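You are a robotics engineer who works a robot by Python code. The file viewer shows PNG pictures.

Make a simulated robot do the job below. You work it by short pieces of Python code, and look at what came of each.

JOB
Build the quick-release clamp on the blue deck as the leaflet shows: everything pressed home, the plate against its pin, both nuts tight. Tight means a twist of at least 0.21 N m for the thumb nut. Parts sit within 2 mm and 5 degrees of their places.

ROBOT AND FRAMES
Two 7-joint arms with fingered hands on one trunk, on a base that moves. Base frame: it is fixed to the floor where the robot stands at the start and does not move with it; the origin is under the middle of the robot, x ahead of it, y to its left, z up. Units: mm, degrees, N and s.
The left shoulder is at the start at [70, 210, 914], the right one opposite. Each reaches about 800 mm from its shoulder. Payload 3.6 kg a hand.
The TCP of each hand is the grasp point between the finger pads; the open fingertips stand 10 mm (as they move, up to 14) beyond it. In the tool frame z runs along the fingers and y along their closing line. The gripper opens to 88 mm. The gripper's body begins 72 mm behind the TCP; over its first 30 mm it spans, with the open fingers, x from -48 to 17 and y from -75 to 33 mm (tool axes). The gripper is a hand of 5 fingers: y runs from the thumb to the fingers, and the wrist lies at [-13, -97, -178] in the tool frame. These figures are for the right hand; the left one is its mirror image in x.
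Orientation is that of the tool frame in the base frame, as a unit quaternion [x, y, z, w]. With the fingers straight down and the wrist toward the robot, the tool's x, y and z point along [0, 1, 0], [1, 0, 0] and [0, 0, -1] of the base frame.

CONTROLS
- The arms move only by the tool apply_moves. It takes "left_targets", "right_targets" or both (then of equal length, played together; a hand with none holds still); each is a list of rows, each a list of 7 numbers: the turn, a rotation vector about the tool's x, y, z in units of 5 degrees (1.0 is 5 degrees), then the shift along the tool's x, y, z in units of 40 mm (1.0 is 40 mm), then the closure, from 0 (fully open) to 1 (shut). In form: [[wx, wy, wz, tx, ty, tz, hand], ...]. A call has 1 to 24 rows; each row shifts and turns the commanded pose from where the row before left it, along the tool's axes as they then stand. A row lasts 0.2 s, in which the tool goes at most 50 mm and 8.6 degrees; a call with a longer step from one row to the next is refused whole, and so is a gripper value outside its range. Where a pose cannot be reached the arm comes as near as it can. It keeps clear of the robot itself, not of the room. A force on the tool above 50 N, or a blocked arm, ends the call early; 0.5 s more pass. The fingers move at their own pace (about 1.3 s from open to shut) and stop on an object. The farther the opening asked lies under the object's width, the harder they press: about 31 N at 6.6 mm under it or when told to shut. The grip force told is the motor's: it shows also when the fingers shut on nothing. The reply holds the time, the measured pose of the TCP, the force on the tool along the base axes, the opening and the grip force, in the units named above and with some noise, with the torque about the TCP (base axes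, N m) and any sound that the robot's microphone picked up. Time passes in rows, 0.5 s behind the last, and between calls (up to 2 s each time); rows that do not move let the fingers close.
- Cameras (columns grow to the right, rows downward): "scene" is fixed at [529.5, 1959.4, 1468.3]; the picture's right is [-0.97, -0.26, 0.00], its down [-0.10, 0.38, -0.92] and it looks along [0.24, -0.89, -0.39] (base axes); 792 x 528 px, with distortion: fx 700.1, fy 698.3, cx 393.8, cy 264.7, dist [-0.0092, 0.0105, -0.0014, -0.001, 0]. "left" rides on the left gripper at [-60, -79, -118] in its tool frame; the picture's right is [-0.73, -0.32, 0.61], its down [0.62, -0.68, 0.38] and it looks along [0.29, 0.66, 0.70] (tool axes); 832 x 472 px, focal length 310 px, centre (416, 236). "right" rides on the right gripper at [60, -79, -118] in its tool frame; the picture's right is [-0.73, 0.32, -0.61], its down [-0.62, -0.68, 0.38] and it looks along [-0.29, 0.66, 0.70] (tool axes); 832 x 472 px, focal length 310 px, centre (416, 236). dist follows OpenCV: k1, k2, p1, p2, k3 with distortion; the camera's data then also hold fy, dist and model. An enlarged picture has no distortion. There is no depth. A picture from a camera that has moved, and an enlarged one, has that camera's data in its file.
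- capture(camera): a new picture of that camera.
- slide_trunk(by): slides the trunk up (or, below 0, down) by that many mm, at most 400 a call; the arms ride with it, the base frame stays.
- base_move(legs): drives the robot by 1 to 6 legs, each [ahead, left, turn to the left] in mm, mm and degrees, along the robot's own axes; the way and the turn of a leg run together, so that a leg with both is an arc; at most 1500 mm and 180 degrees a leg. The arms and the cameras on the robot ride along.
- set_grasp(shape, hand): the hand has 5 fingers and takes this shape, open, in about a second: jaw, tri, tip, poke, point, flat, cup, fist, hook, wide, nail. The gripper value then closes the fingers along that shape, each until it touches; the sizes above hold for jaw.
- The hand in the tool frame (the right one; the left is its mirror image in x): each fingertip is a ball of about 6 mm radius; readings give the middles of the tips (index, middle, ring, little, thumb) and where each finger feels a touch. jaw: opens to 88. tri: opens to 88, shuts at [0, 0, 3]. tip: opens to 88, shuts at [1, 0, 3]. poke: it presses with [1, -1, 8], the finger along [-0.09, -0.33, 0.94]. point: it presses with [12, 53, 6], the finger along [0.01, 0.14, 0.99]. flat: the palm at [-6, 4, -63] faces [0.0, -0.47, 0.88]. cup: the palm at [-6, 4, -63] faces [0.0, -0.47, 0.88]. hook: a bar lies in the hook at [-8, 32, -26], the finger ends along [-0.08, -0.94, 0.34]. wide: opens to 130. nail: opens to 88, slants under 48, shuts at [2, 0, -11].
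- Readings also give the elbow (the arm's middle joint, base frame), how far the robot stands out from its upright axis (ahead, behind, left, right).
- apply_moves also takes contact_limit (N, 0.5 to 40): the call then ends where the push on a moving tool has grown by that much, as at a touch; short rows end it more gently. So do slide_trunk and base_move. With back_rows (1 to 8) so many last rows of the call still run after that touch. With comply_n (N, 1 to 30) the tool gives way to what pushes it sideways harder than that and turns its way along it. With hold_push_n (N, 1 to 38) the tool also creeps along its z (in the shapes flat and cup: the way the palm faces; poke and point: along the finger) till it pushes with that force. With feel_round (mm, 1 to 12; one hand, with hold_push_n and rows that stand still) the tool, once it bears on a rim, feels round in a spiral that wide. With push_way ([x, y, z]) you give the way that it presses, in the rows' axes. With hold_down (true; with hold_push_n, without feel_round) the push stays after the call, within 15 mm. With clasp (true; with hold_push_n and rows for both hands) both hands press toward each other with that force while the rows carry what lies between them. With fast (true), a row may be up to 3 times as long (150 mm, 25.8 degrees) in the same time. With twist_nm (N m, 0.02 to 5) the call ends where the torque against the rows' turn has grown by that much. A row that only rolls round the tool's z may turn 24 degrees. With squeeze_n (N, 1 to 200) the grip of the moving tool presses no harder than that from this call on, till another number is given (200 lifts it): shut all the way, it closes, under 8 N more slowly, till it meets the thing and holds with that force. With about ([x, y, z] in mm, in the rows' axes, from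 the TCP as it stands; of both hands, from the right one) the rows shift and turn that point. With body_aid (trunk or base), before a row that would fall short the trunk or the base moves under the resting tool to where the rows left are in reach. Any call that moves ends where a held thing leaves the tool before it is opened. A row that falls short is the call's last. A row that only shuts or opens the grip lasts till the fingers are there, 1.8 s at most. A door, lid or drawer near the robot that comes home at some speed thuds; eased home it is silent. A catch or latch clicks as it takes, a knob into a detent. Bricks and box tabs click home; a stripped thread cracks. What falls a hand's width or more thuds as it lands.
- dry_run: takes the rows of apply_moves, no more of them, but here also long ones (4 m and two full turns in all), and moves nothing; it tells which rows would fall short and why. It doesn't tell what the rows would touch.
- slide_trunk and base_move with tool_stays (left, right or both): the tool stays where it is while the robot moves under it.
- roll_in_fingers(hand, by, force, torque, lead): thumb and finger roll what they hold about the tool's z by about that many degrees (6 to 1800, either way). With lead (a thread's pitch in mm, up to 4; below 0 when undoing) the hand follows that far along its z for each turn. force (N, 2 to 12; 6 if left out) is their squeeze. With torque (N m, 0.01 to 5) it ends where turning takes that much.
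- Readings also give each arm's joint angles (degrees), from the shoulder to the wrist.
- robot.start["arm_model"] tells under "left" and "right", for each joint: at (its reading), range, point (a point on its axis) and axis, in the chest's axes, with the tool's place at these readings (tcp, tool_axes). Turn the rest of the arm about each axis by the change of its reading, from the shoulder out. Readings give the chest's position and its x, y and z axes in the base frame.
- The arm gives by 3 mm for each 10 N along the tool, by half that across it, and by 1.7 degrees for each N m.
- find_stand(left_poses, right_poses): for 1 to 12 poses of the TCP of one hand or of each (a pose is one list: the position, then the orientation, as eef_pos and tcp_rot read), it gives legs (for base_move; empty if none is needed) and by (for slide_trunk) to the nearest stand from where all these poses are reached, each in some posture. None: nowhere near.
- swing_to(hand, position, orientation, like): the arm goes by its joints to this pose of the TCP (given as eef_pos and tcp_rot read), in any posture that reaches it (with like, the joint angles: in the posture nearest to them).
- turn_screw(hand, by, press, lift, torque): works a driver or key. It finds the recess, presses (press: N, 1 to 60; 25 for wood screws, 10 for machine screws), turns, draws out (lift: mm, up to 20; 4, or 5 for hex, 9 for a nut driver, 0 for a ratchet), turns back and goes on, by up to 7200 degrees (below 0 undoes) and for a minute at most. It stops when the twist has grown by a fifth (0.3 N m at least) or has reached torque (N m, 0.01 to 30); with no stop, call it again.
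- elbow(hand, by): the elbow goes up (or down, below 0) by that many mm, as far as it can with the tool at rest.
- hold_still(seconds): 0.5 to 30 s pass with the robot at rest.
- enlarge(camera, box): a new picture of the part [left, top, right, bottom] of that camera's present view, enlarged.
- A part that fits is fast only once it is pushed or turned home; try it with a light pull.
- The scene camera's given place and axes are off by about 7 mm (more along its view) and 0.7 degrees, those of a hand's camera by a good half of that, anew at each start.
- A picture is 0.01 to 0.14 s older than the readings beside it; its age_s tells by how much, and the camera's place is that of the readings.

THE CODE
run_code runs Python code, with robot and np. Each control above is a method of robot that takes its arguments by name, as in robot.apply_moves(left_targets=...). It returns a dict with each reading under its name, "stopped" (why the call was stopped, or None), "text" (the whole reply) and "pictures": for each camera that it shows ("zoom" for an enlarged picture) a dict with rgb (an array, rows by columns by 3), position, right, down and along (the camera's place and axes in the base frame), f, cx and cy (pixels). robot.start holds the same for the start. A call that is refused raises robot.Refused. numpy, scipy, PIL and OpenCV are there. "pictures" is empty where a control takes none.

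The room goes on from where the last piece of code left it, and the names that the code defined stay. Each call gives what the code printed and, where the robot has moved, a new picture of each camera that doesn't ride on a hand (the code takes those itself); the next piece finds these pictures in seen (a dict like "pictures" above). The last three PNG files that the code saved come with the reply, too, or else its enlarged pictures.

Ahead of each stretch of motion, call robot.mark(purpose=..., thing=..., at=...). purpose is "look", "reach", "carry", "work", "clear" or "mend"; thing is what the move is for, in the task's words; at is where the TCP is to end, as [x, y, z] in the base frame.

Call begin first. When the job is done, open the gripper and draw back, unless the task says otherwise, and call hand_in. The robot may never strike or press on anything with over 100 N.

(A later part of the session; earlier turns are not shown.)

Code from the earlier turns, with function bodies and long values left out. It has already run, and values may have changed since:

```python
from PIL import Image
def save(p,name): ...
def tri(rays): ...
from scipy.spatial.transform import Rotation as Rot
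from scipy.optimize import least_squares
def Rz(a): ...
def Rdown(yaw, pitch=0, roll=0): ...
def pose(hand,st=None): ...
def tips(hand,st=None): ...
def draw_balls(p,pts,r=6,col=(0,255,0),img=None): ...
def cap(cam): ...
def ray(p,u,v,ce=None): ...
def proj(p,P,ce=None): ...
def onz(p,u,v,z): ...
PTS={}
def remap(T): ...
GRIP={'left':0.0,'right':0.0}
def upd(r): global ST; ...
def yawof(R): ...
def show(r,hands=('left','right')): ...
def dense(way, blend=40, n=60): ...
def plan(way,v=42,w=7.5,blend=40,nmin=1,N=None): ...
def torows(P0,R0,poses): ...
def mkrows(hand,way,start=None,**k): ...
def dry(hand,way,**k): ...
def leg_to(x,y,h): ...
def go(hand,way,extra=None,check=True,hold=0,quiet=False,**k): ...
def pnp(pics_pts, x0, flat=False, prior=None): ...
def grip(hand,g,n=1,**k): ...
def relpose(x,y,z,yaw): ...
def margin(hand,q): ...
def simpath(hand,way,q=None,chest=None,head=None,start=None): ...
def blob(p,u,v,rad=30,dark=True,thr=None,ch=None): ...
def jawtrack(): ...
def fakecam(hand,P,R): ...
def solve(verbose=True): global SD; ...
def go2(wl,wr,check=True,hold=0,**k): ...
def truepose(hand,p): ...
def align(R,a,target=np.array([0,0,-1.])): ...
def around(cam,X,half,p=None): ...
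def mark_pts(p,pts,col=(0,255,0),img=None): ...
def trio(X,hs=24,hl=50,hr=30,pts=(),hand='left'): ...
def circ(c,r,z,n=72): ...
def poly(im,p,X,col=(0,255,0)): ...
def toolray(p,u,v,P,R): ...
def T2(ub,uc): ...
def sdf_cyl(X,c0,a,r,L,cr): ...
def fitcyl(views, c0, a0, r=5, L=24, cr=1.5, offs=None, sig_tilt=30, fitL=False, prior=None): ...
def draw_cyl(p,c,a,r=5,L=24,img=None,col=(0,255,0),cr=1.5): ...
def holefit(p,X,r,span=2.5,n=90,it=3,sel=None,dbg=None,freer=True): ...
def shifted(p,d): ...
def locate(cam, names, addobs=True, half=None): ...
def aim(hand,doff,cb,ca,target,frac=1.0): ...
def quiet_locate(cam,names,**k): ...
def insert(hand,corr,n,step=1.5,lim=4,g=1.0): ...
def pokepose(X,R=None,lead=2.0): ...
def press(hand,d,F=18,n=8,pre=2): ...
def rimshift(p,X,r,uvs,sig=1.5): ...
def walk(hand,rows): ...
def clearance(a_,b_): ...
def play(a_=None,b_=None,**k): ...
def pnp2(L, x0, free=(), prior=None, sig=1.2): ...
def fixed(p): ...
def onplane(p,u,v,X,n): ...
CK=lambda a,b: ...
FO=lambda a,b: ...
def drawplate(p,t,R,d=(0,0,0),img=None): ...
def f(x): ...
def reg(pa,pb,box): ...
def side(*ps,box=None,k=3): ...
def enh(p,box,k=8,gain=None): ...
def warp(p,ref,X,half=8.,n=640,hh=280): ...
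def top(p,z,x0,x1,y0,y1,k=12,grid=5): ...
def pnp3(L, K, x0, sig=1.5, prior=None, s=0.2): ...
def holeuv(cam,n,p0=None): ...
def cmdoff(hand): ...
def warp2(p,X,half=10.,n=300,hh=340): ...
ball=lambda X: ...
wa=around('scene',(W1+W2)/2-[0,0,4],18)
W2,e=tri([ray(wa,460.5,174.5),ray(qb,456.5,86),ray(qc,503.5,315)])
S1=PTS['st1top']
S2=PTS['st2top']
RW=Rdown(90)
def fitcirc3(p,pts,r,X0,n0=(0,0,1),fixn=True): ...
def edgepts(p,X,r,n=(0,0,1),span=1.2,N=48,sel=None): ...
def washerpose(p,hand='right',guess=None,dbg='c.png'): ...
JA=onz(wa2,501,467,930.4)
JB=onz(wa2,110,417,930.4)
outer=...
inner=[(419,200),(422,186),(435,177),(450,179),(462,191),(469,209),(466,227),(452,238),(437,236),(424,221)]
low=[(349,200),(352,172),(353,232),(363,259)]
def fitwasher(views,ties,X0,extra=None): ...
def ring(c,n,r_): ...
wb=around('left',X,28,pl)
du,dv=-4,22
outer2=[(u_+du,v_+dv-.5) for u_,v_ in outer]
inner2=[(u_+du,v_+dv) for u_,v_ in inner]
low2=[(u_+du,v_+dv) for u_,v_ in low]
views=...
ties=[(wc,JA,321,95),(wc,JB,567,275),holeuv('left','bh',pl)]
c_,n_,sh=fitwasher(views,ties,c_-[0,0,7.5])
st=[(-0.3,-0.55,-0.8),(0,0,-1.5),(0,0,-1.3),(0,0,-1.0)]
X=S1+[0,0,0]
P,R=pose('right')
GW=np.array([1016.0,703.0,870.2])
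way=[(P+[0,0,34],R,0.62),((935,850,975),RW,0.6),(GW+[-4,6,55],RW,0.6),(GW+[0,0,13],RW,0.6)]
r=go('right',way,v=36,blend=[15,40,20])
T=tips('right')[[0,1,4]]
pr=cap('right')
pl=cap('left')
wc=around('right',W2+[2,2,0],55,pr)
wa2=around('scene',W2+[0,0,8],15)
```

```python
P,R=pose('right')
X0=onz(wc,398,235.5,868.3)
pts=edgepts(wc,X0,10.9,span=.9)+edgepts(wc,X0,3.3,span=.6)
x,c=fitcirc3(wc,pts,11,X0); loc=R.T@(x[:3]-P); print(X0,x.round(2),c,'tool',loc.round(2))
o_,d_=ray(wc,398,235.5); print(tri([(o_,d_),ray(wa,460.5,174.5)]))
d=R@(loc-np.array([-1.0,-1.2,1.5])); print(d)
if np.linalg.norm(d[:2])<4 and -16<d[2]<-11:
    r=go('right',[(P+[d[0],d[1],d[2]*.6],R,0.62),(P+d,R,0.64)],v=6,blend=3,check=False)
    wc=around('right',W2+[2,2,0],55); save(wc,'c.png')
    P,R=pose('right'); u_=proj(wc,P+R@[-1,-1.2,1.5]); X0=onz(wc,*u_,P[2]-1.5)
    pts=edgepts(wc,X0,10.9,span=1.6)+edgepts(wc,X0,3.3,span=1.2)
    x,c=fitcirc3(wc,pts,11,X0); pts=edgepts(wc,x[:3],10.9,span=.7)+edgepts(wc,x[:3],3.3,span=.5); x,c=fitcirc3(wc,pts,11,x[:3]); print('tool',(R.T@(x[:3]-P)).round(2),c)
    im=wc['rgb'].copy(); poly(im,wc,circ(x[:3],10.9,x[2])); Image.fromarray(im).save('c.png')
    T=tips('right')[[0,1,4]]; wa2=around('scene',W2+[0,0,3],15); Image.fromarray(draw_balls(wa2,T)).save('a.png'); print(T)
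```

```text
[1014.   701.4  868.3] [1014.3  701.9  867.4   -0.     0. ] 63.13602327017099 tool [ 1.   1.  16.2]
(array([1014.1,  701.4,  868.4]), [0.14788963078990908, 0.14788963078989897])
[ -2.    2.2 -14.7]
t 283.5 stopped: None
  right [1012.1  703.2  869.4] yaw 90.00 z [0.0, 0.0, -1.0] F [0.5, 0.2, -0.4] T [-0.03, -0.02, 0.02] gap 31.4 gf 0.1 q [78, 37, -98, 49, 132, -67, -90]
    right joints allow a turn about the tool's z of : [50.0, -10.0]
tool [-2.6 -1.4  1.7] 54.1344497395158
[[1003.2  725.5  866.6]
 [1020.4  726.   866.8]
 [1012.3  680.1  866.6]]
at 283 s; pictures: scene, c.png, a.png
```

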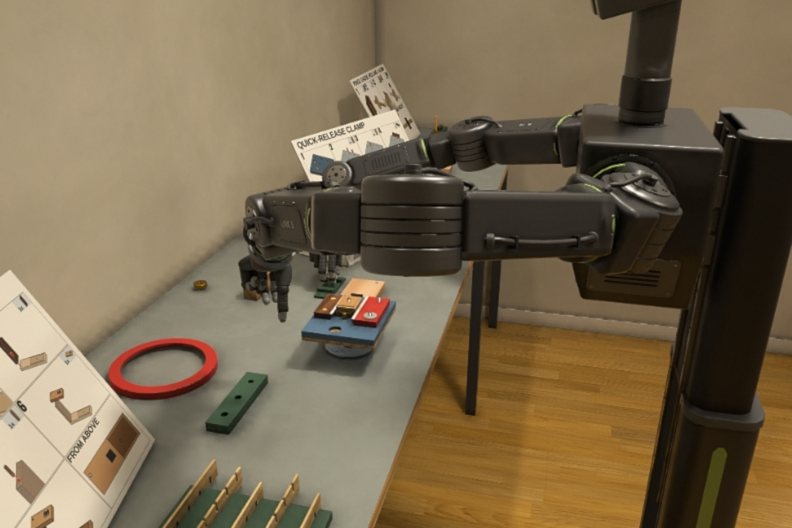

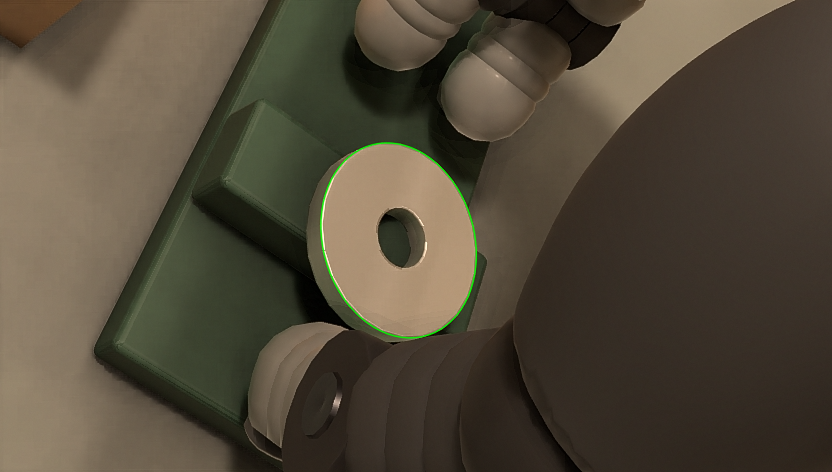

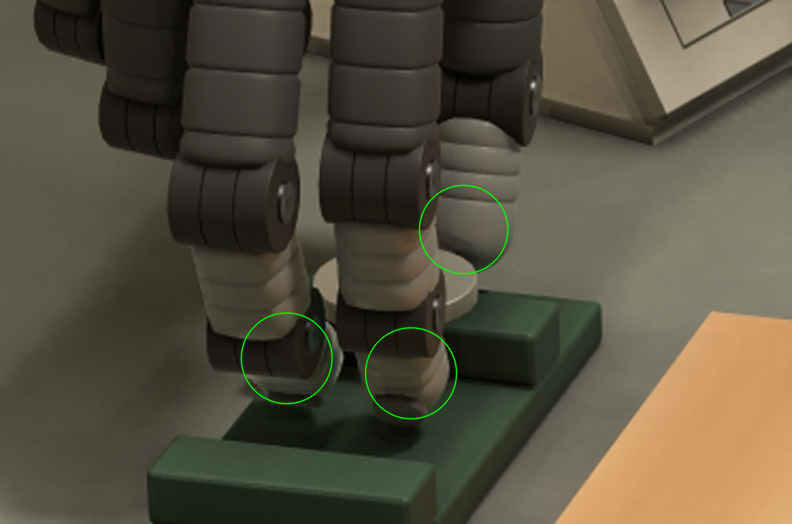

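```python
P,R=pose('right'); up=R.T@[0,0,1.]
r=play(None,[[0,0,0,-1.5/40,0,0,0.68],[0,0,0,0,0,0,1.0]],squeeze_n=2.5); print(r['right_fingertips'])
wA=around('right',W2,55); save(wA,'b.png')
t=r.get('right_touch')
if t and sum(x is not None for x in t)>=3:
    robot.mark(purpose='carry',thing='second washer',at=(S2+[0,0,1]).round(1).tolist())
    P,R=pose('right')
    rows=[[0,0,0,*(up*s/40),1.0] for s in (3,7)]
    P1=P+[0,0,10]
    way=[(P1+[-6,8,50],R),((925,820,975),RW),(S2+[8,-10,30],RW),(S2+[1.2,0.5,12],RW)]
    GRIP['right']=1.0
    rows+=mkrows('right',way,start=(P1,R),v=36,blend=[25,40,10])
    print(robot.dry_run(right_targets=rows)['text'][:40])
    r=play(None,rows); print(r['right_fingertips'])
    pr=cap('right'); pl=cap('left'); X=S2+[0,0,5]
    wc=around('right',X,55,pr); save(wc,'c.png')
    wb=around('left',X,28,pl); save(wb,'b.png')
    wa2=around('scene',X,15); save(wa2,'a.png')
```

```text
t 285.0 stopped: None
  right [1013.4  702.6  868.6] yaw 89.89 z [0.0, 0.004, -1.0] F [-0.2, 0.7, 0.0] T [0.03, 0.03, -0.05] gap 15.2 gf 1.9 q [78, 37, -98, 48, 132, -67, -90]
    right_touch : [[4.3, 7.8, 3.3], [-6.2, 9.9, 2.7], None, None, [-0.3, -10.4, 2.7]]
    right joints allow a turn about the tool's z of : [50.0, -10.0]
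[[8.0, 11.5, 2.6], [-7.5, 13.9, 2.7], [-20.9, -6.0, -49.0], [-31.1, -6.7, -53.3], [-0.2, -15.3, 2.3]]
every row is in reach
right fingertips a
t 288.2 stopped: None
  right [851.7 909.9 951.6] yaw 89.89 z [0.0, 0.002, -1.0] F [-0.6, -0.6, -0.4] T [0.01, -0.02, 0.0] gap 15.5 gf 2.7 q [100, 38, -115, 110, 110, -36, -30]
    right_touch : [[3.9, 8.0, 3.1], [-6.3, 9.8, 3.4], None, None, [-0.8, -8.8, 2.0]]
    right joints allow a turn about the tool's z of : [10.0, -100.0]
[[8.0, 11.5, 2.6], [-7.5, 13.9, 2.7], [-21.0, -5.9, -50.0], [-30.5, -6.6, -54.2], [0.1, -15.1, 2.6]]
at 288 s; pictures: scene, c.png, b.png, a.png
```

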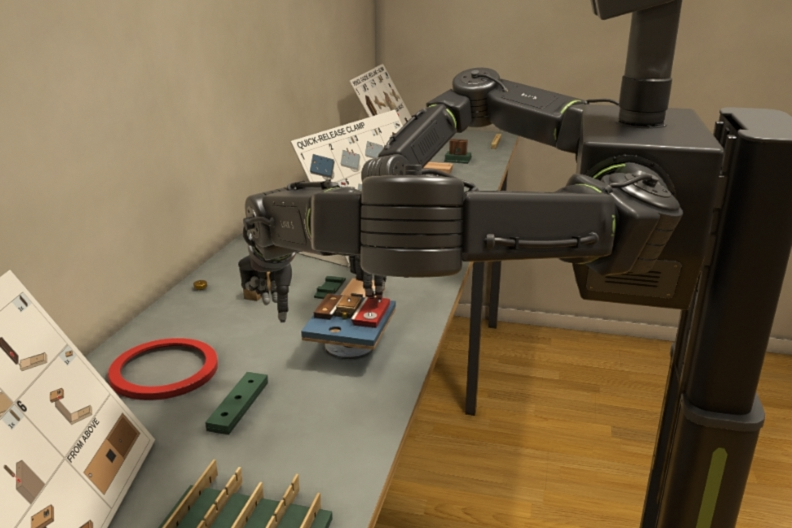

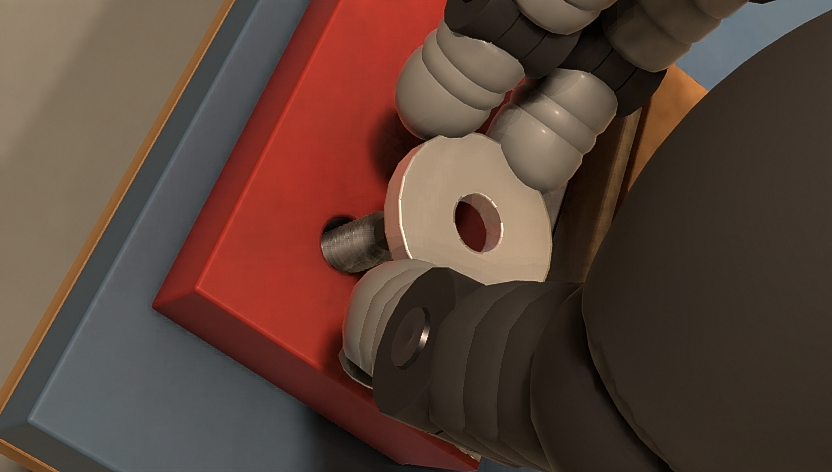

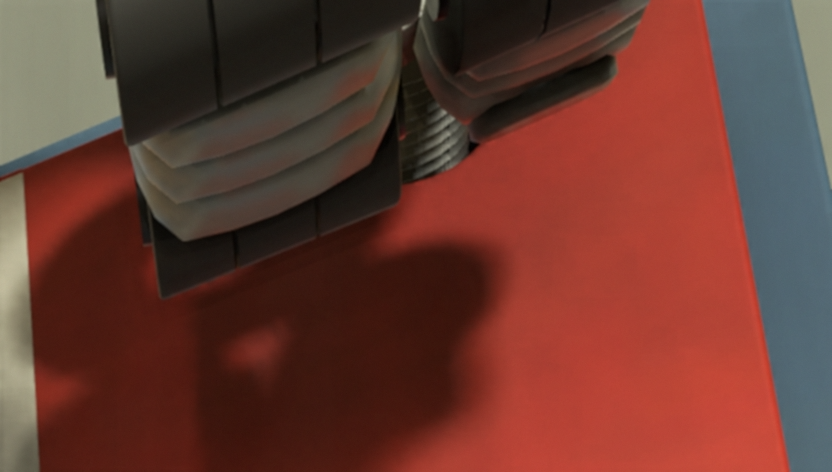

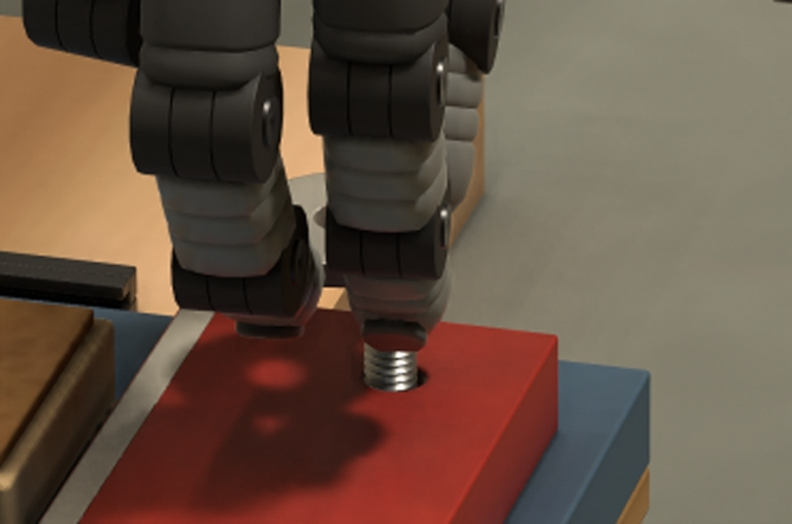

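```python
JC=onz(wa2,557,335,930.55); print(JC, onz(wa2,650,371,918.7))
P,R=pose('right')
X0=onz(wc,479,222.5,P[2]-1.6)
outer=[(436,138),(418,152),(406,172),(400,200),(402,232),(411,257),(470,132),(492,139),(549,195),(552,228),(551,255),(545,279)]
inner=[(454,215),(457,200),(470,192),(485,195),(498,208),(504,226),(501,243),(488,253),(471,249),(459,234)]
low=[(385,213),(389,182),(399,162),(388,245)]
views=[(wc,outer,10.9,0),(wc,inner,3.35,0),(wc,low,10.9,-3),(wa2,[(290,179),(307,175),(323,173)],10.9,0),(wa2,[(314,217),(318,208),(319,226)],3.35,0)]
ties=[(wc,JC,197,288),(wc,PTS['dFR'],30,421)]
c_,n_,sh=fitwasher(views,ties,X0)
for p,nm in ((wa2,'a.png'),(wc,'c.png')):
    q=shifted(p,sh.get(p['cam'],0)); im=p['rgb'].copy()
    for r_,dz in ((10.9,0),(10.9,-3),(3.35,0),(3.35,-3)): poly(im,q,ring(c_+dz*n_,n_,r_))
    for z_,r_ in ((930.5,3),(938.5,3)): poly(im,q,circ(S2,r_,z_),(0,128,255))
    Image.fromarray(im).save(nm)
print('bottom of hole - stud',(c_-3*n_-S2).round(2), R.T@(c_-sh['right']-P))
```

```text
[835.  892.7 930.5] [828.9 875.6 918.7]
c [854.59, 909.51, 950.28] n [-0.02, 0.029, 0.999] sd [0.12, 0.26, 0.18, 0.01, 0.01] {'right': [1.22, -1.23, 0.13]} cost 22.9
bottom of hole - stud [5.1 1.6 7.8] [-1.7  0.8  1.5]
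at 288 s; pictures: a.png, c.png
```

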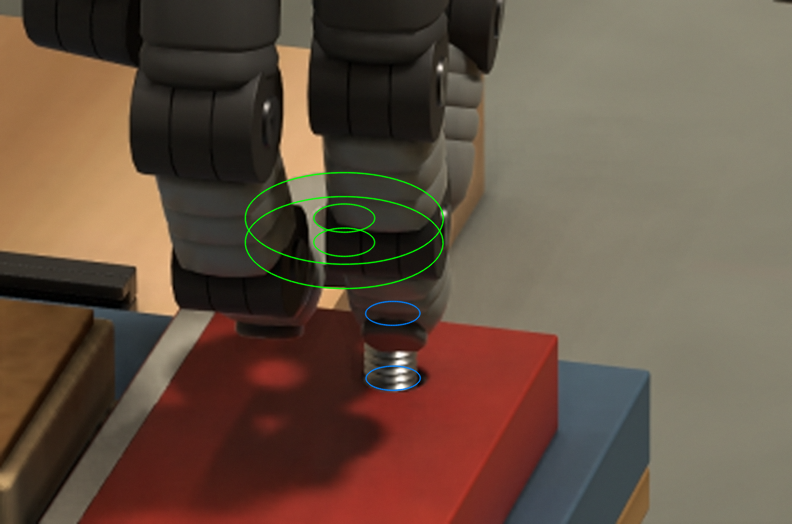

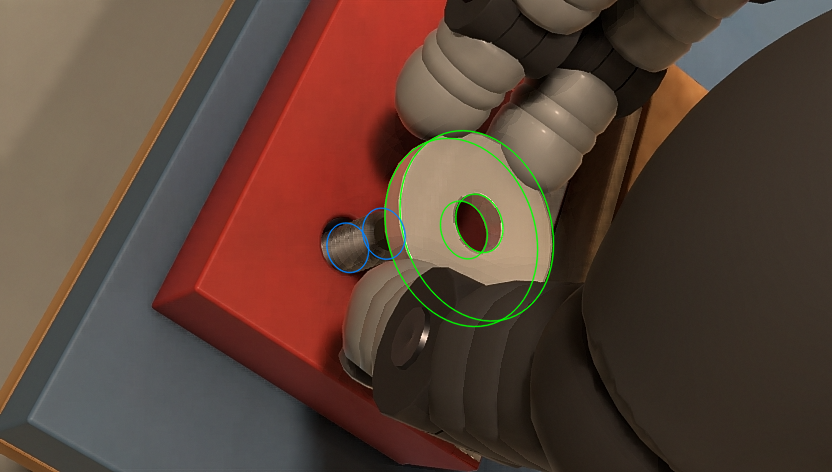

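```python
P,R=pose('right')
st=[(-2.5,-.8,-1.8),(-2.0,-0.6,-2.7),(-.5,-0.1,-2)]
r=play(None,[[0,0,0,*(R.T@np.array(s)/40),1.0] for s in st])
pr=cap('right'); X=S2+[0,0,2]
wc=around('right',X,55,pr); wa2=around('scene',X,15); save(wa2,'a.png'); save(wc,'c.png')
save(around('left',X+[0,0,6],28),'b.png')
```

```text
t 289.2 stopped: None
  right [848.1 906.7 944.7] yaw 89.89 z [0.0, 0.002, -1.0] F [0.7, 0.1, 0.6] T [0.0, 0.01, 0.0] gap 15.5 gf 2.6 q [100, 39, -115, 111, 109, -35, -30]
    right_touch : [[4.3, 7.7, 3.5], [-6.3, 10.2, 3.3], None, None, [-0.2, -10.2, 1.3]]
    right joints allow a turn about the tool's z of : [10.0, -100.0]
at 289 s; pictures: scene, a.png, c.png, b.png
```

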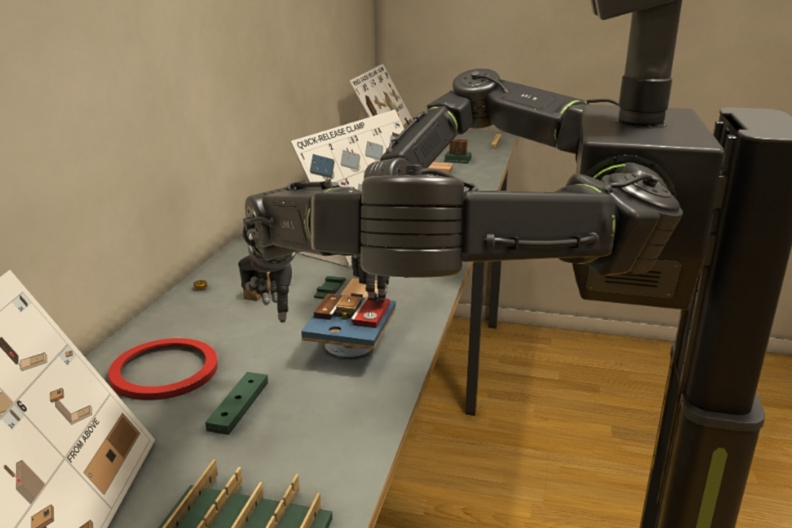

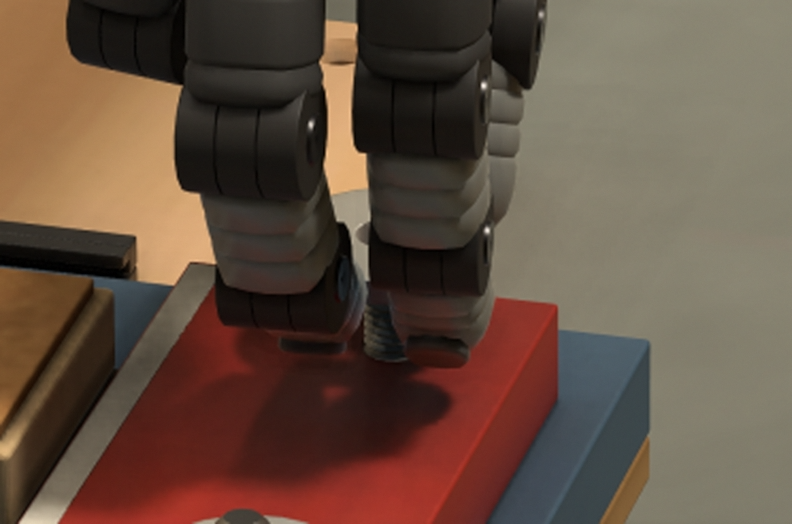

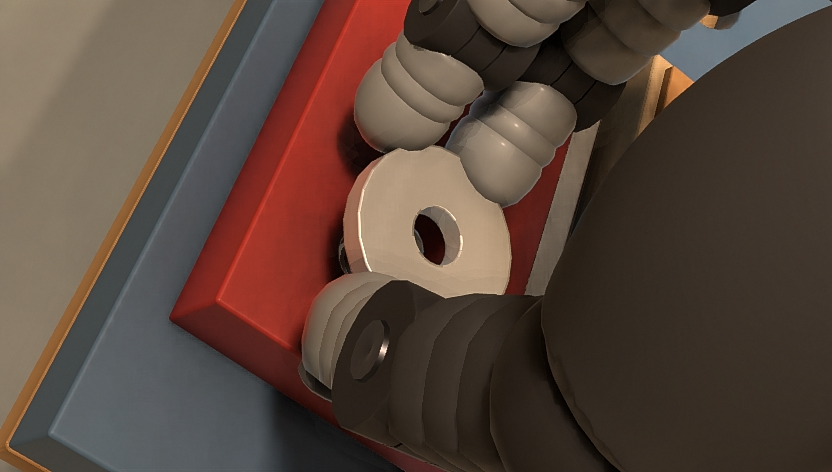

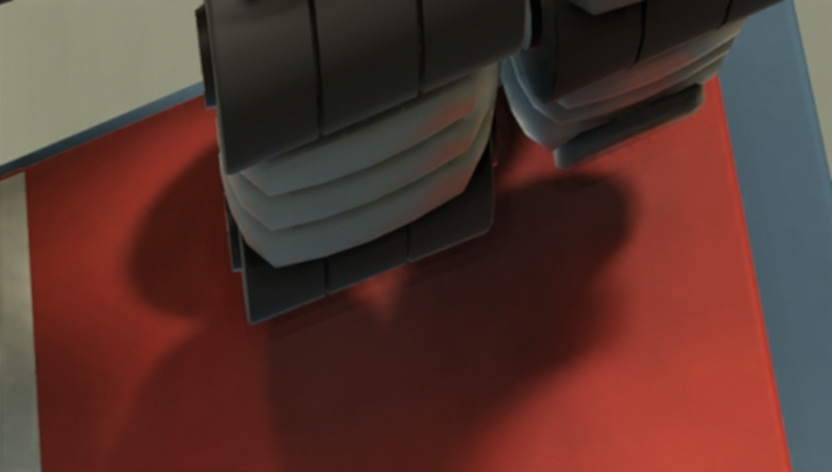

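```python
sh_=lambda L_,du,dv:[(a+du,b+dv) for a,b in L_]
views=[(wc,sh_(outer,-41,13),10.9,0),(wc,sh_(inner,-41,13),3.35,0),(wc,sh_(low,-41,13),10.9,-3),(wa2,[(333,195),(350,191),(366,189)],10.9,0),(wa2,[(356.5,233),(360.5,224),(361.5,242)],3.35,0)]
ties=[(wc,JC,217,301),(wc,PTS['dFR'],50,433)]
c_,n_,sh=fitwasher(views,ties,c_-[5,1.5,6.5])
q=shifted(wc,sh['right']); im=wc['rgb'].copy()
for r_,dz in ((10.9,0),(10.9,-3),(3.35,0),(3.35,-3)): poly(im,q,ring(c_+dz*n_,n_,r_))
for z_,r_ in ((939.5,2),(938.5,3),(930.5,3)): poly(im,q,circ(S2,r_,z_),(0,128,255))
Image.fromarray(im).save('b.png')
e=c_-3*n_-S2-[0.15,0,0]; print('bottom of hole - stud',e.round(2))
if np.linalg.norm(e[:2])<1.6 and 0.3<e[2]<3:
    P,R=pose('right'); dz=e[2]+3.3
    st=[(-e[0],-e[1],-0.6),(0,0,-(dz-.6)*.4),(0,0,-(dz-.6)*.35),(0,0,-(dz-.6)*.25)]
    r=play(None,[[0,0,0,*(R.T@np.array(s)/40),1.0] for s in st],contact_limit=3)
    wc=around('right',S2,45); save(wc,'c.png'); save(around('scene',S2,15),'a.png')
```

```text
c [850.27, 907.92, 944.43] n [-0.016, 0.023, 1.0] sd [0.11, 0.2, 0.15, 0.01, 0.01] {'right': [0.04, 0.24, -0.6]} cost 20.0
bottom of hole - stud [ 0.6 -0.   1.9]
t 290.4 stopped: None
  right [846.3 907.7 940.1] yaw 89.89 z [0.0, 0.002, -1.0] F [0.2, -0.9, 1.5] T [0.01, 0.02, 0.01] gap 15.6 gf 2.2 q [99, 38, -116, 111, 108, -34, -29]
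    right_touch : [[6.9, 11.0, 7.9], [-5.7, 10.1, 2.8], None, None, [-0.5, -9.4, 2.0]]
    right joints allow a turn about the tool's z of : [10.0, -110.0]
at 290 s; pictures: scene, b.png, c.png, a.png
```

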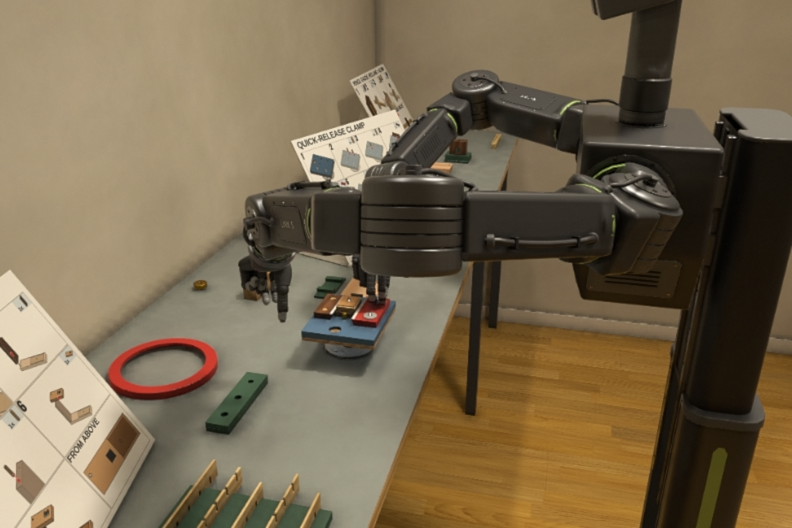

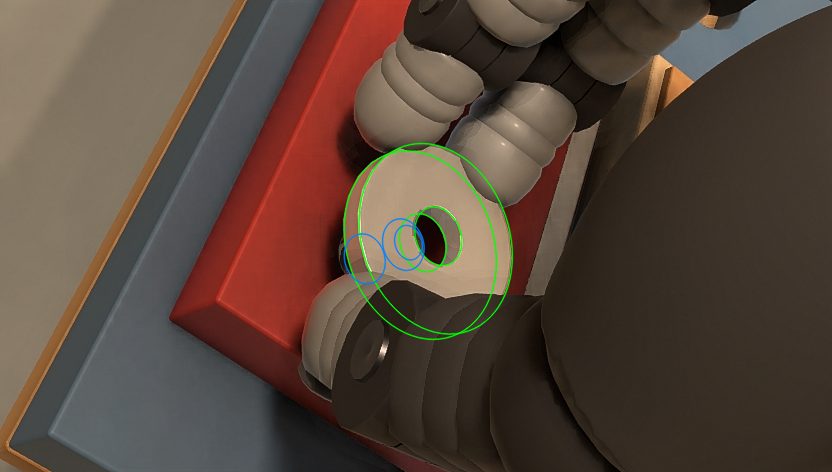

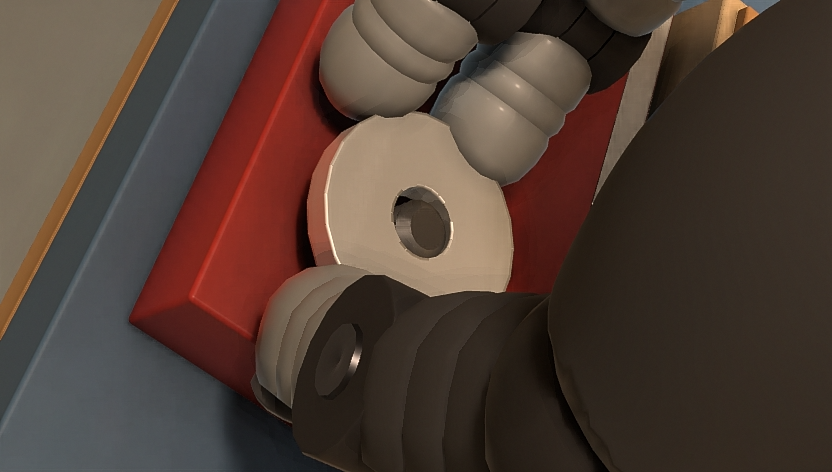

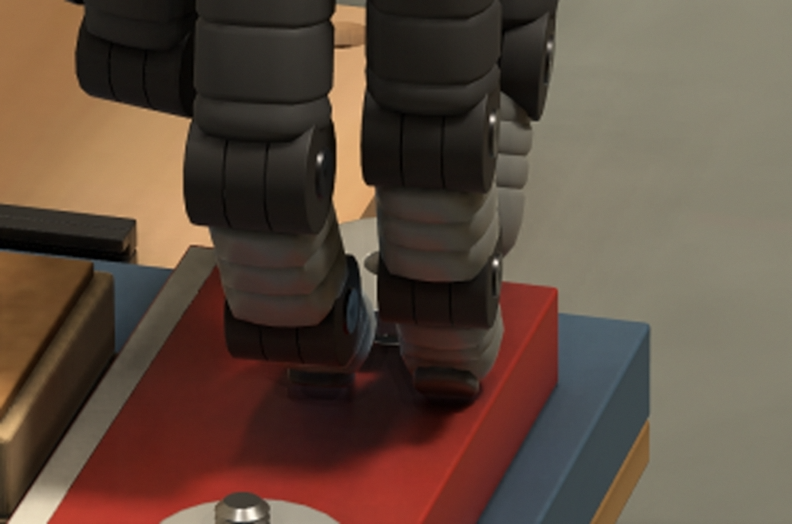

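```python
N1=np.array([810,535,863.]); N2=np.array([1272,793,863.])
na=around('scene',N2-[0,0,5],9); save(na,'a.png')
nb=around('scene',N1-[0,0,5],9); save(nb,'b.png')
pl=cap('left'); pr=cap('right'); print(proj(pl,N2),proj(pr,N2),proj(pl,N1),proj(pr,N1))
nc=around('left',N2-[0,0,5],14,pl); save(nc,'c.png')
```

```text
[364.6 125.1] [689.  733.9] [ 712.2 -186.3] [ 1571.4 -1512.2]
at 290 s; pictures: a.png, b.png, c.png
```

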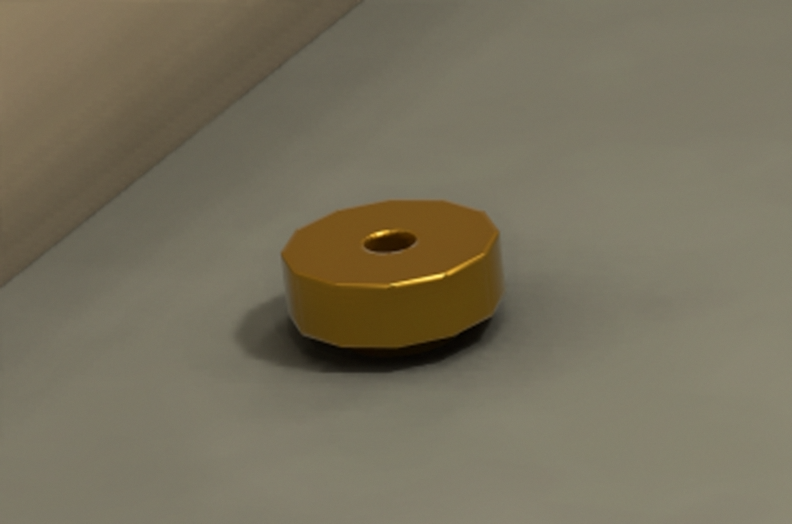

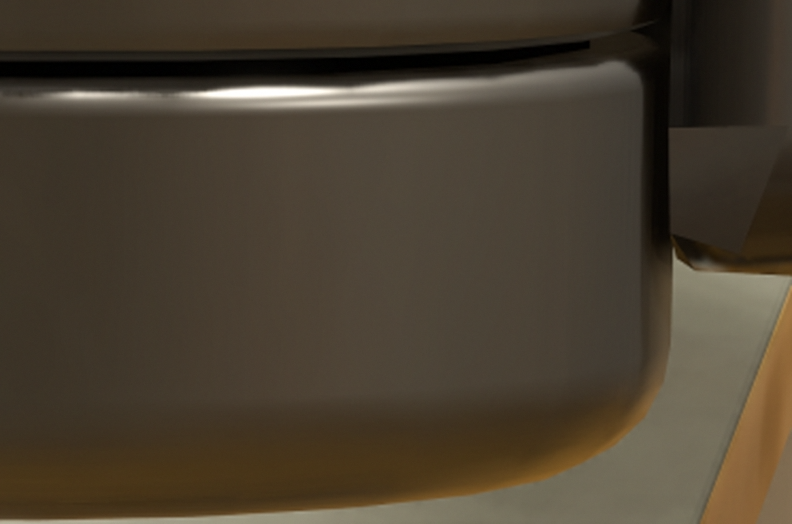

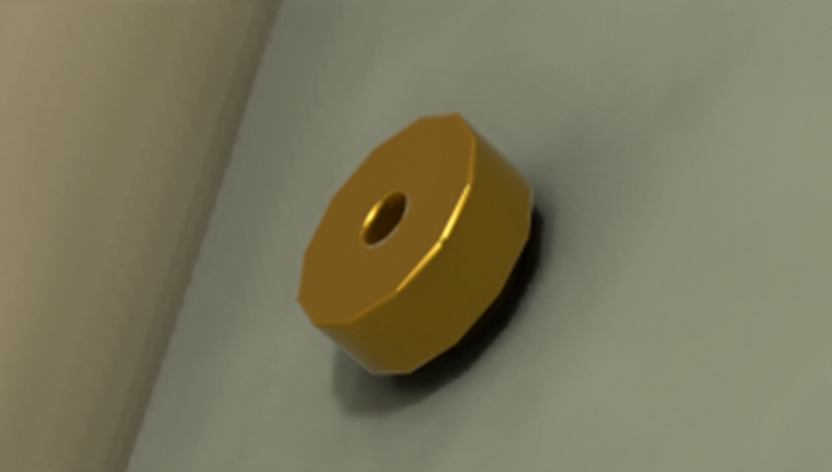

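```python
dL=locate('left',['bh'],addobs=False); qn=shifted(nc,dL)
N2,e=tri([ray(na,390,241),ray(qn,384.5,218)]); print(N2,e)
V=[onz(na,*uv,N2[2]) for uv in [(281,256),(298,276),(340,286),(391,286),(445,277),(485,255),(500,231),(486,210),(443,200),(392,201),(338,210),(298,231)]]
V=np.array(V); c=V.mean(0); print(c,np.linalg.norm(V-c,axis=1).round(1),np.degrees(np.arctan2(*(V-c)[:,[1,0]].T)).round(0))
V2=np.array([onz(qn,*uv,N2[2]) for uv in [(457,113),(474,136),(470,183),(441,242),(397,293),(351,322),(315,324),(298,298),(305,250),(333,198),(372,152),(420,118)]]); c2=V2.mean(0); print(c2,np.linalg.norm(V2-c2,axis=1).round(1),np.degrees(np.arctan2(*(V2-c2)[:,[1,0]].T)).round(0))
im=na['rgb'].copy(); im2=nc['rgb'].copy()
for dz,r_ in ((0,13),(-8,13),(851.5-N2[2],7)):
    poly(im,na,circ(N2,r_,N2[2]+dz)); poly(im2,qn,circ(N2,r_,N2[2]+dz))
Image.fromarray((np.clip(im/200.,0,1)**.6*255).astype(np.uint8)).save('a.png'); Image.fromarray((np.clip(im2/200.,0,1)**.6*255).astype(np.uint8)).save('c.png')
```

```text
bh [0.11, -1.15] r 10.30 q 1.00
  offset [0.01, 0.81, -0.53] cost 0.2
[1268.2  798.3  864. ] [0.3663045402202963, 0.36630454022036235]
[1267.2  799.5  864. ] [14.1 14.  13.7 13.6 14.2 13.7 13.9 14.3 13.9 13.6 14.1 13.7] [  33.   62.   91.  120.  148. -180. -148. -118.  -88.  -60.  -31.    0.]
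[1268.6  798.   864. ] [13.9 13.7 13.8 13.9 14.  13.9 13.8 13.7 13.8 13.6 13.6 13.7] [-120. -148. -179.  149.  119.   90.   60.   30.   -1.  -30.  -59.  -91.]
at 290 s; pictures: a.png, c.png
```

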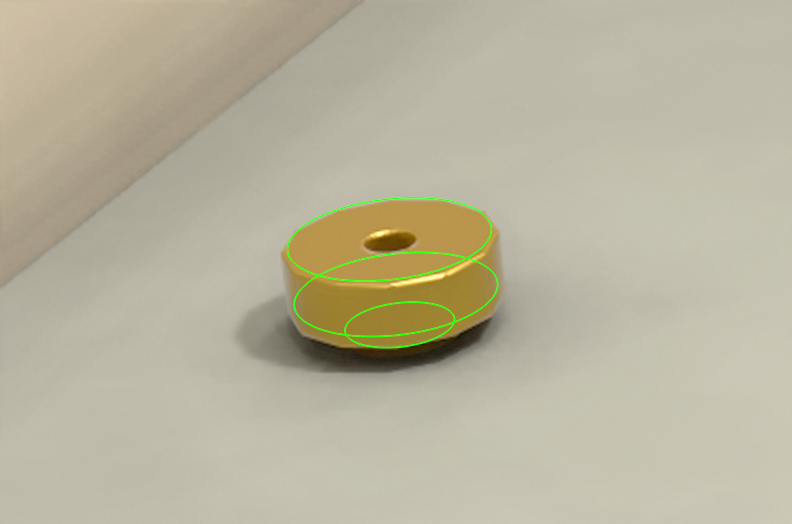

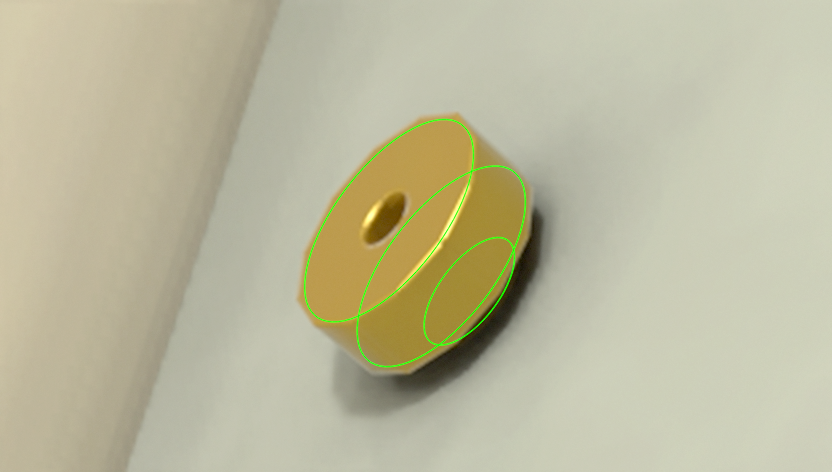

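```python
P,R=pose('right')
r=play(None,[[0,0,0,*(R.T@np.array([0,0,0.6])/40),0.66]])
P,R=pose('right')
RN=Rdown(60); N1=np.array([809,538,864.5])
robot.mark(purpose='reach',thing='first thumb nut',at=(N1-[0,0,1.5]).round(1).tolist())
way=[(P+[0,0,34],R,0.62),((825,700,965),Rdown(72),0.55),(N1+[0,4,70],RN,0.5),(N1+[0,0,38],RN,0.5)]
simpath('right',[(w[0],w[1]) for w in way]+[(N1,RN)])
r=go('right',way,v=38,blend=[15,40,20])
r=upd(robot.set_grasp(shape='tip',hand='right')); GRIP['right']=0; print(r['right_fingertips'])
pr=cap('right')
nc=around('right',N1,60,pr); Image.fromarray(mark_pts(nc,[N1])).save('c.png')
nb=around('scene',N1-[0,0,5],9); save(nb,'a.png')
save(around('scene',S1+[10,-25,-5],20),'b.png')
```

```text
t 291.8 stopped: None
  right [846.4 907.9 940.6] yaw 89.89 z [0.0, 0.002, -1.0] F [-0.6, -0.3, -0.5] T [0.0, 0.01, 0.03] gap 28.8 gf 0.1 q [99, 38, -116, 111, 108, -34, -29]
    right joints allow a turn about the tool's z of : [10.0, -110.0]
[846.4 907.9 974.6] yaw 90 [102, 39, -113, 112, 111, -38, -29] err 0.0 0.0 min margin 32
[825 700 965] yaw 72 [104, 79, -116, 121, 109, -47, -39] err 0.0 0.0 min margin 23
[809.  542.  934.5] yaw 60 [103, 97, -117, 107, 117, -54, -61] err 0.0 0.0 min margin 27
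[809.  538.  902.5] yaw 60 [101, 95, -121, 105, 119, -49, -66] err 0.0 0.0 min margin 26
[809.  538.  864.5] yaw 60 [97, 91, -126, 101, 124, -42, -72] err 0.0 0.0 min margin 21
t 295.6 stopped: None
  right [808.6 537.9 903.6] yaw 60.09 z [0.001, -0.004, -1.0] F [0.4, -0.3, -0.2] T [-0.01, 0.02, -0.02] gap 42.0 gf 0.0 q [102, 95, -121, 106, 118, -50, -64]
    right joints allow a turn about the tool's z of : [110.0, -70.0]
[[-0.3, 46.5, 2.6], [-7.0, -3.8, -36.5], [-21.6, -5.9, -47.6], [-31.1, -5.7, -51.9], [0.1, -49.0, 2.2]]
at 297 s; pictures: scene, c.png, a.png, b.png
```

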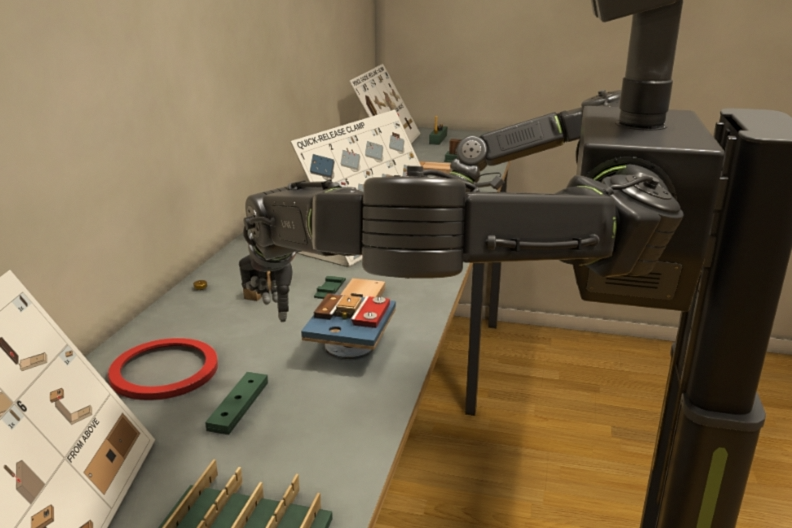

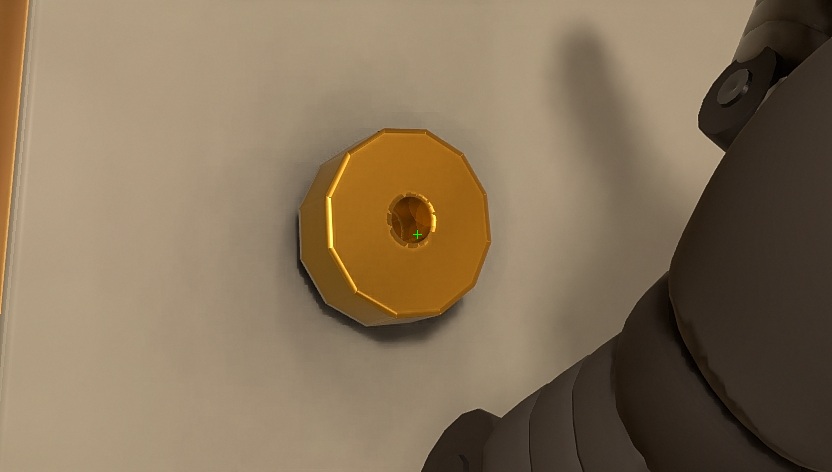

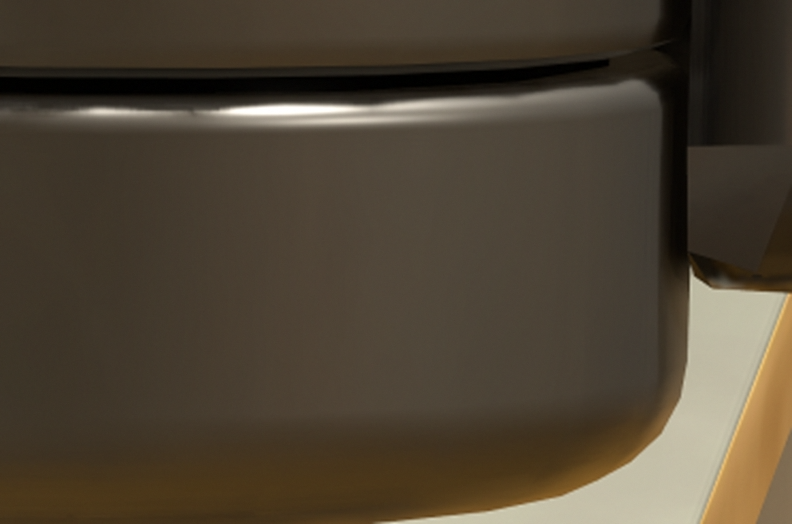

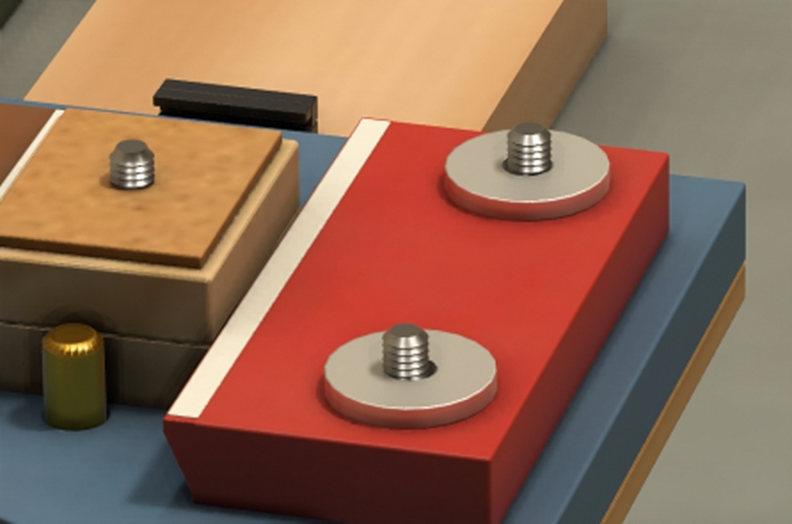

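```python
def fitnut(p,uvs,z0,rad=None,free_n=False):
    V=np.array([onz(p,*uv,z0) for uv in uvs]); c=V.mean(0); a=np.degrees(np.arctan2(*(V-c)[:,[1,0]].T))
    ph=np.degrees(np.angle(np.exp(1j*np.radians(a*12)).mean()))/12
    print('c',c.round(2).tolist(),'r %.2f'%np.linalg.norm(V-c,axis=1).mean(),'vertex phase %.1f'%ph,np.linalg.norm(V-c,axis=1).round(1).tolist()); return c,ph
uvs=[(384,128),(427,130),(464,153),(487,194),(491,241),(475,287),(441,315),(396,317),(355,293),(330,249),(328,197),(348,153)]
for z_ in (863.5,864.5,865.5): c1,ph=fitnut(nc,uvs,z_)
c1,ph=fitnut(nc,uvs,864.5)
im=nc['rgb'].copy()
for dz in (0,-9): 
    t=np.radians(ph+np.arange(13)*30); poly(im,nc,c1+np.stack([14*np.cos(t),14*np.sin(t),0*t+dz],1))
Image.fromarray(im).save('c.png')
print(onz(nc,412,219,864.5))
```

```text
c [808.85, 540.28, 863.5] r 13.96 vertex phase -11.7 [14.1, 14.0, 14.1, 14.0, 13.9, 14.0, 14.1, 13.9, 13.9, 13.9, 13.8, 13.9]
c [808.28, 540.07, 864.5] r 13.88 vertex phase -11.7 [14.0, 13.9, 14.0, 13.9, 13.8, 14.0, 14.0, 13.8, 13.8, 13.8, 13.7, 13.8]
c [807.71, 539.87, 865.5] r 13.79 vertex phase -11.7 [13.9, 13.8, 13.9, 13.8, 13.7, 13.9, 13.9, 13.7, 13.7, 13.7, 13.6, 13.7]
c [808.28, 540.07, 864.5] r 13.88 vertex phase -11.7 [14.0, 13.9, 14.0, 13.9, 13.8, 14.0, 14.0, 13.8, 13.8, 13.8, 13.7, 13.8]
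[808.2 540.2 864.5]
at 297 s; pictures: c.png
```

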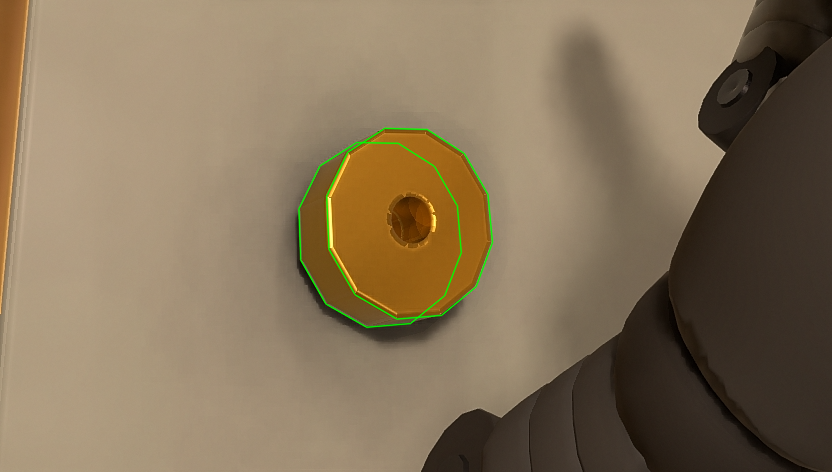

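```python
RN=Rdown(ph+15+60)
GN=np.array([c1[0],c1[1],862.8])-RN@np.array([-0.6,-1.0,0])
r=go('right',[(GN+[0,0,16],RN,0.45),(GN+[0,0,4],RN,0.54),(GN,RN,0.55)],v=9,blend=5,check=False,hold=1)
print(r['right_fingertips']); T=tips('right')[[0,4]]; print(T)
pr=cap('right'); nc=around('right',c1,60,pr); Image.fromarray(draw_balls(nc,T)).save('c.png')
```

```text
t 298.7 stopped: None
  right [807.9 540.3 864.2] yaw 63.07 z [-0.004, -0.001, -1.0] F [0.0, -0.3, 0.5] T [0.0, 0.01, 0.0] gap 39.5 gf 0.0 q [98, 90, -126, 101, 124, -44, -74]
    right joints allow a turn about the tool's z of : [30.0, -90.0]
[[-0.2, 26.4, 3.3], [-6.9, -3.2, -40.6], [-20.8, -5.6, -45.5], [-30.0, -7.5, -51.7], [0.4, -27.1, 3.5]]
[[820.  563.7 860.8]
 [795.3 516.3 860.8]]
at 299 s; pictures: scene, c.png
```

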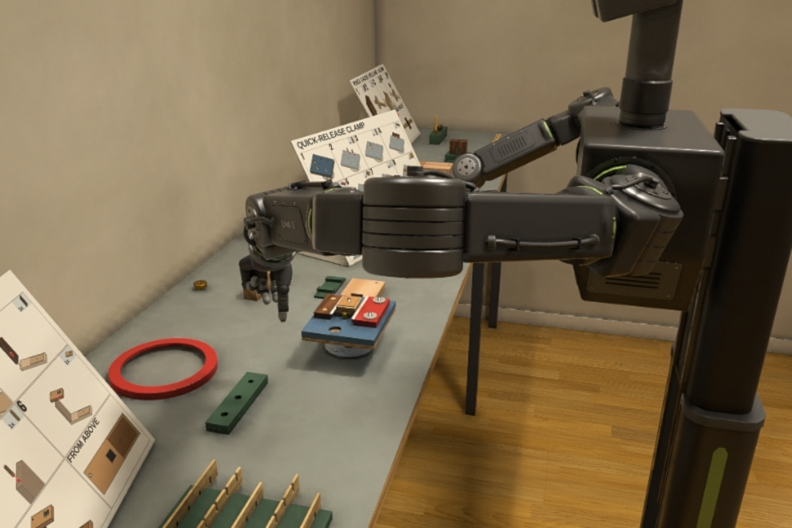

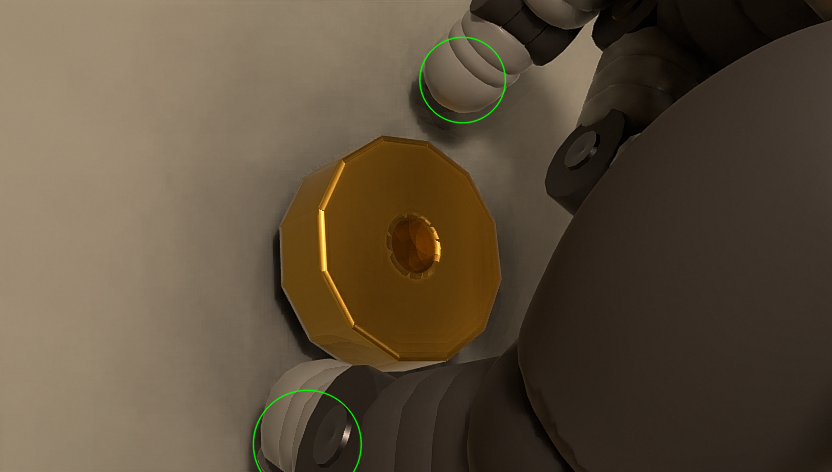

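```python
def nutpose(p,uvs,X0,free_n=False,rad=13.92):
    V=np.array([onz(p,*uv,X0[2]) for uv in uvs]); c=np.array(X0,float)
    if len(uvs)==12: c=V.mean(0)
    a=np.degrees(np.arctan2(*(V-c)[:,[1,0]].T)); ph=np.degrees(np.angle(np.exp(1j*np.radians(a*12)).mean()))/12
    k=np.round((a-ph)/30)
    def f(x):
        M=Rot.from_rotvec(np.radians([x[4],x[5],0])).as_matrix(); t=np.radians(x[3]+30*k)
        W=x[:3]+np.stack([rad*np.cos(t),rad*np.sin(t),0*t],1)@M.T
        return np.r_[(proj(p,W)-np.array(uvs)).ravel(),x[4:6]*(0.1 if free_n else 100)]
    s=least_squares(f,np.r_[c,ph,0,0],loss='soft_l1'); sd=np.sqrt(np.diag(np.linalg.inv(s.jac.T@s.jac)))
    print('nut',s.x.round(2).tolist(),'sd',sd.round(2).tolist(),'cost %.1f'%s.cost); return s.x
uvs=[(383,136),(427,141),(467,173),(494,221),(501,277),(485,330),(447,361),(398,361),(353,326),(323,271),(319,210),(342,160)]
x=nutpose(nc,uvs,c1); P,R=pose('right'); loc=R.T@(x[:3]-P); print('tool',loc.round(2))
```

```text
nut [808.54, 538.91, 863.78, -11.28, 0.0, 0.0] sd [0.32, 0.15, 0.44, 0.23, 0.01, 0.01] cost 6.8
tool [-1.2 -0.9  0.4]
at 299 s; pictures: none, as the robot has not moved
```

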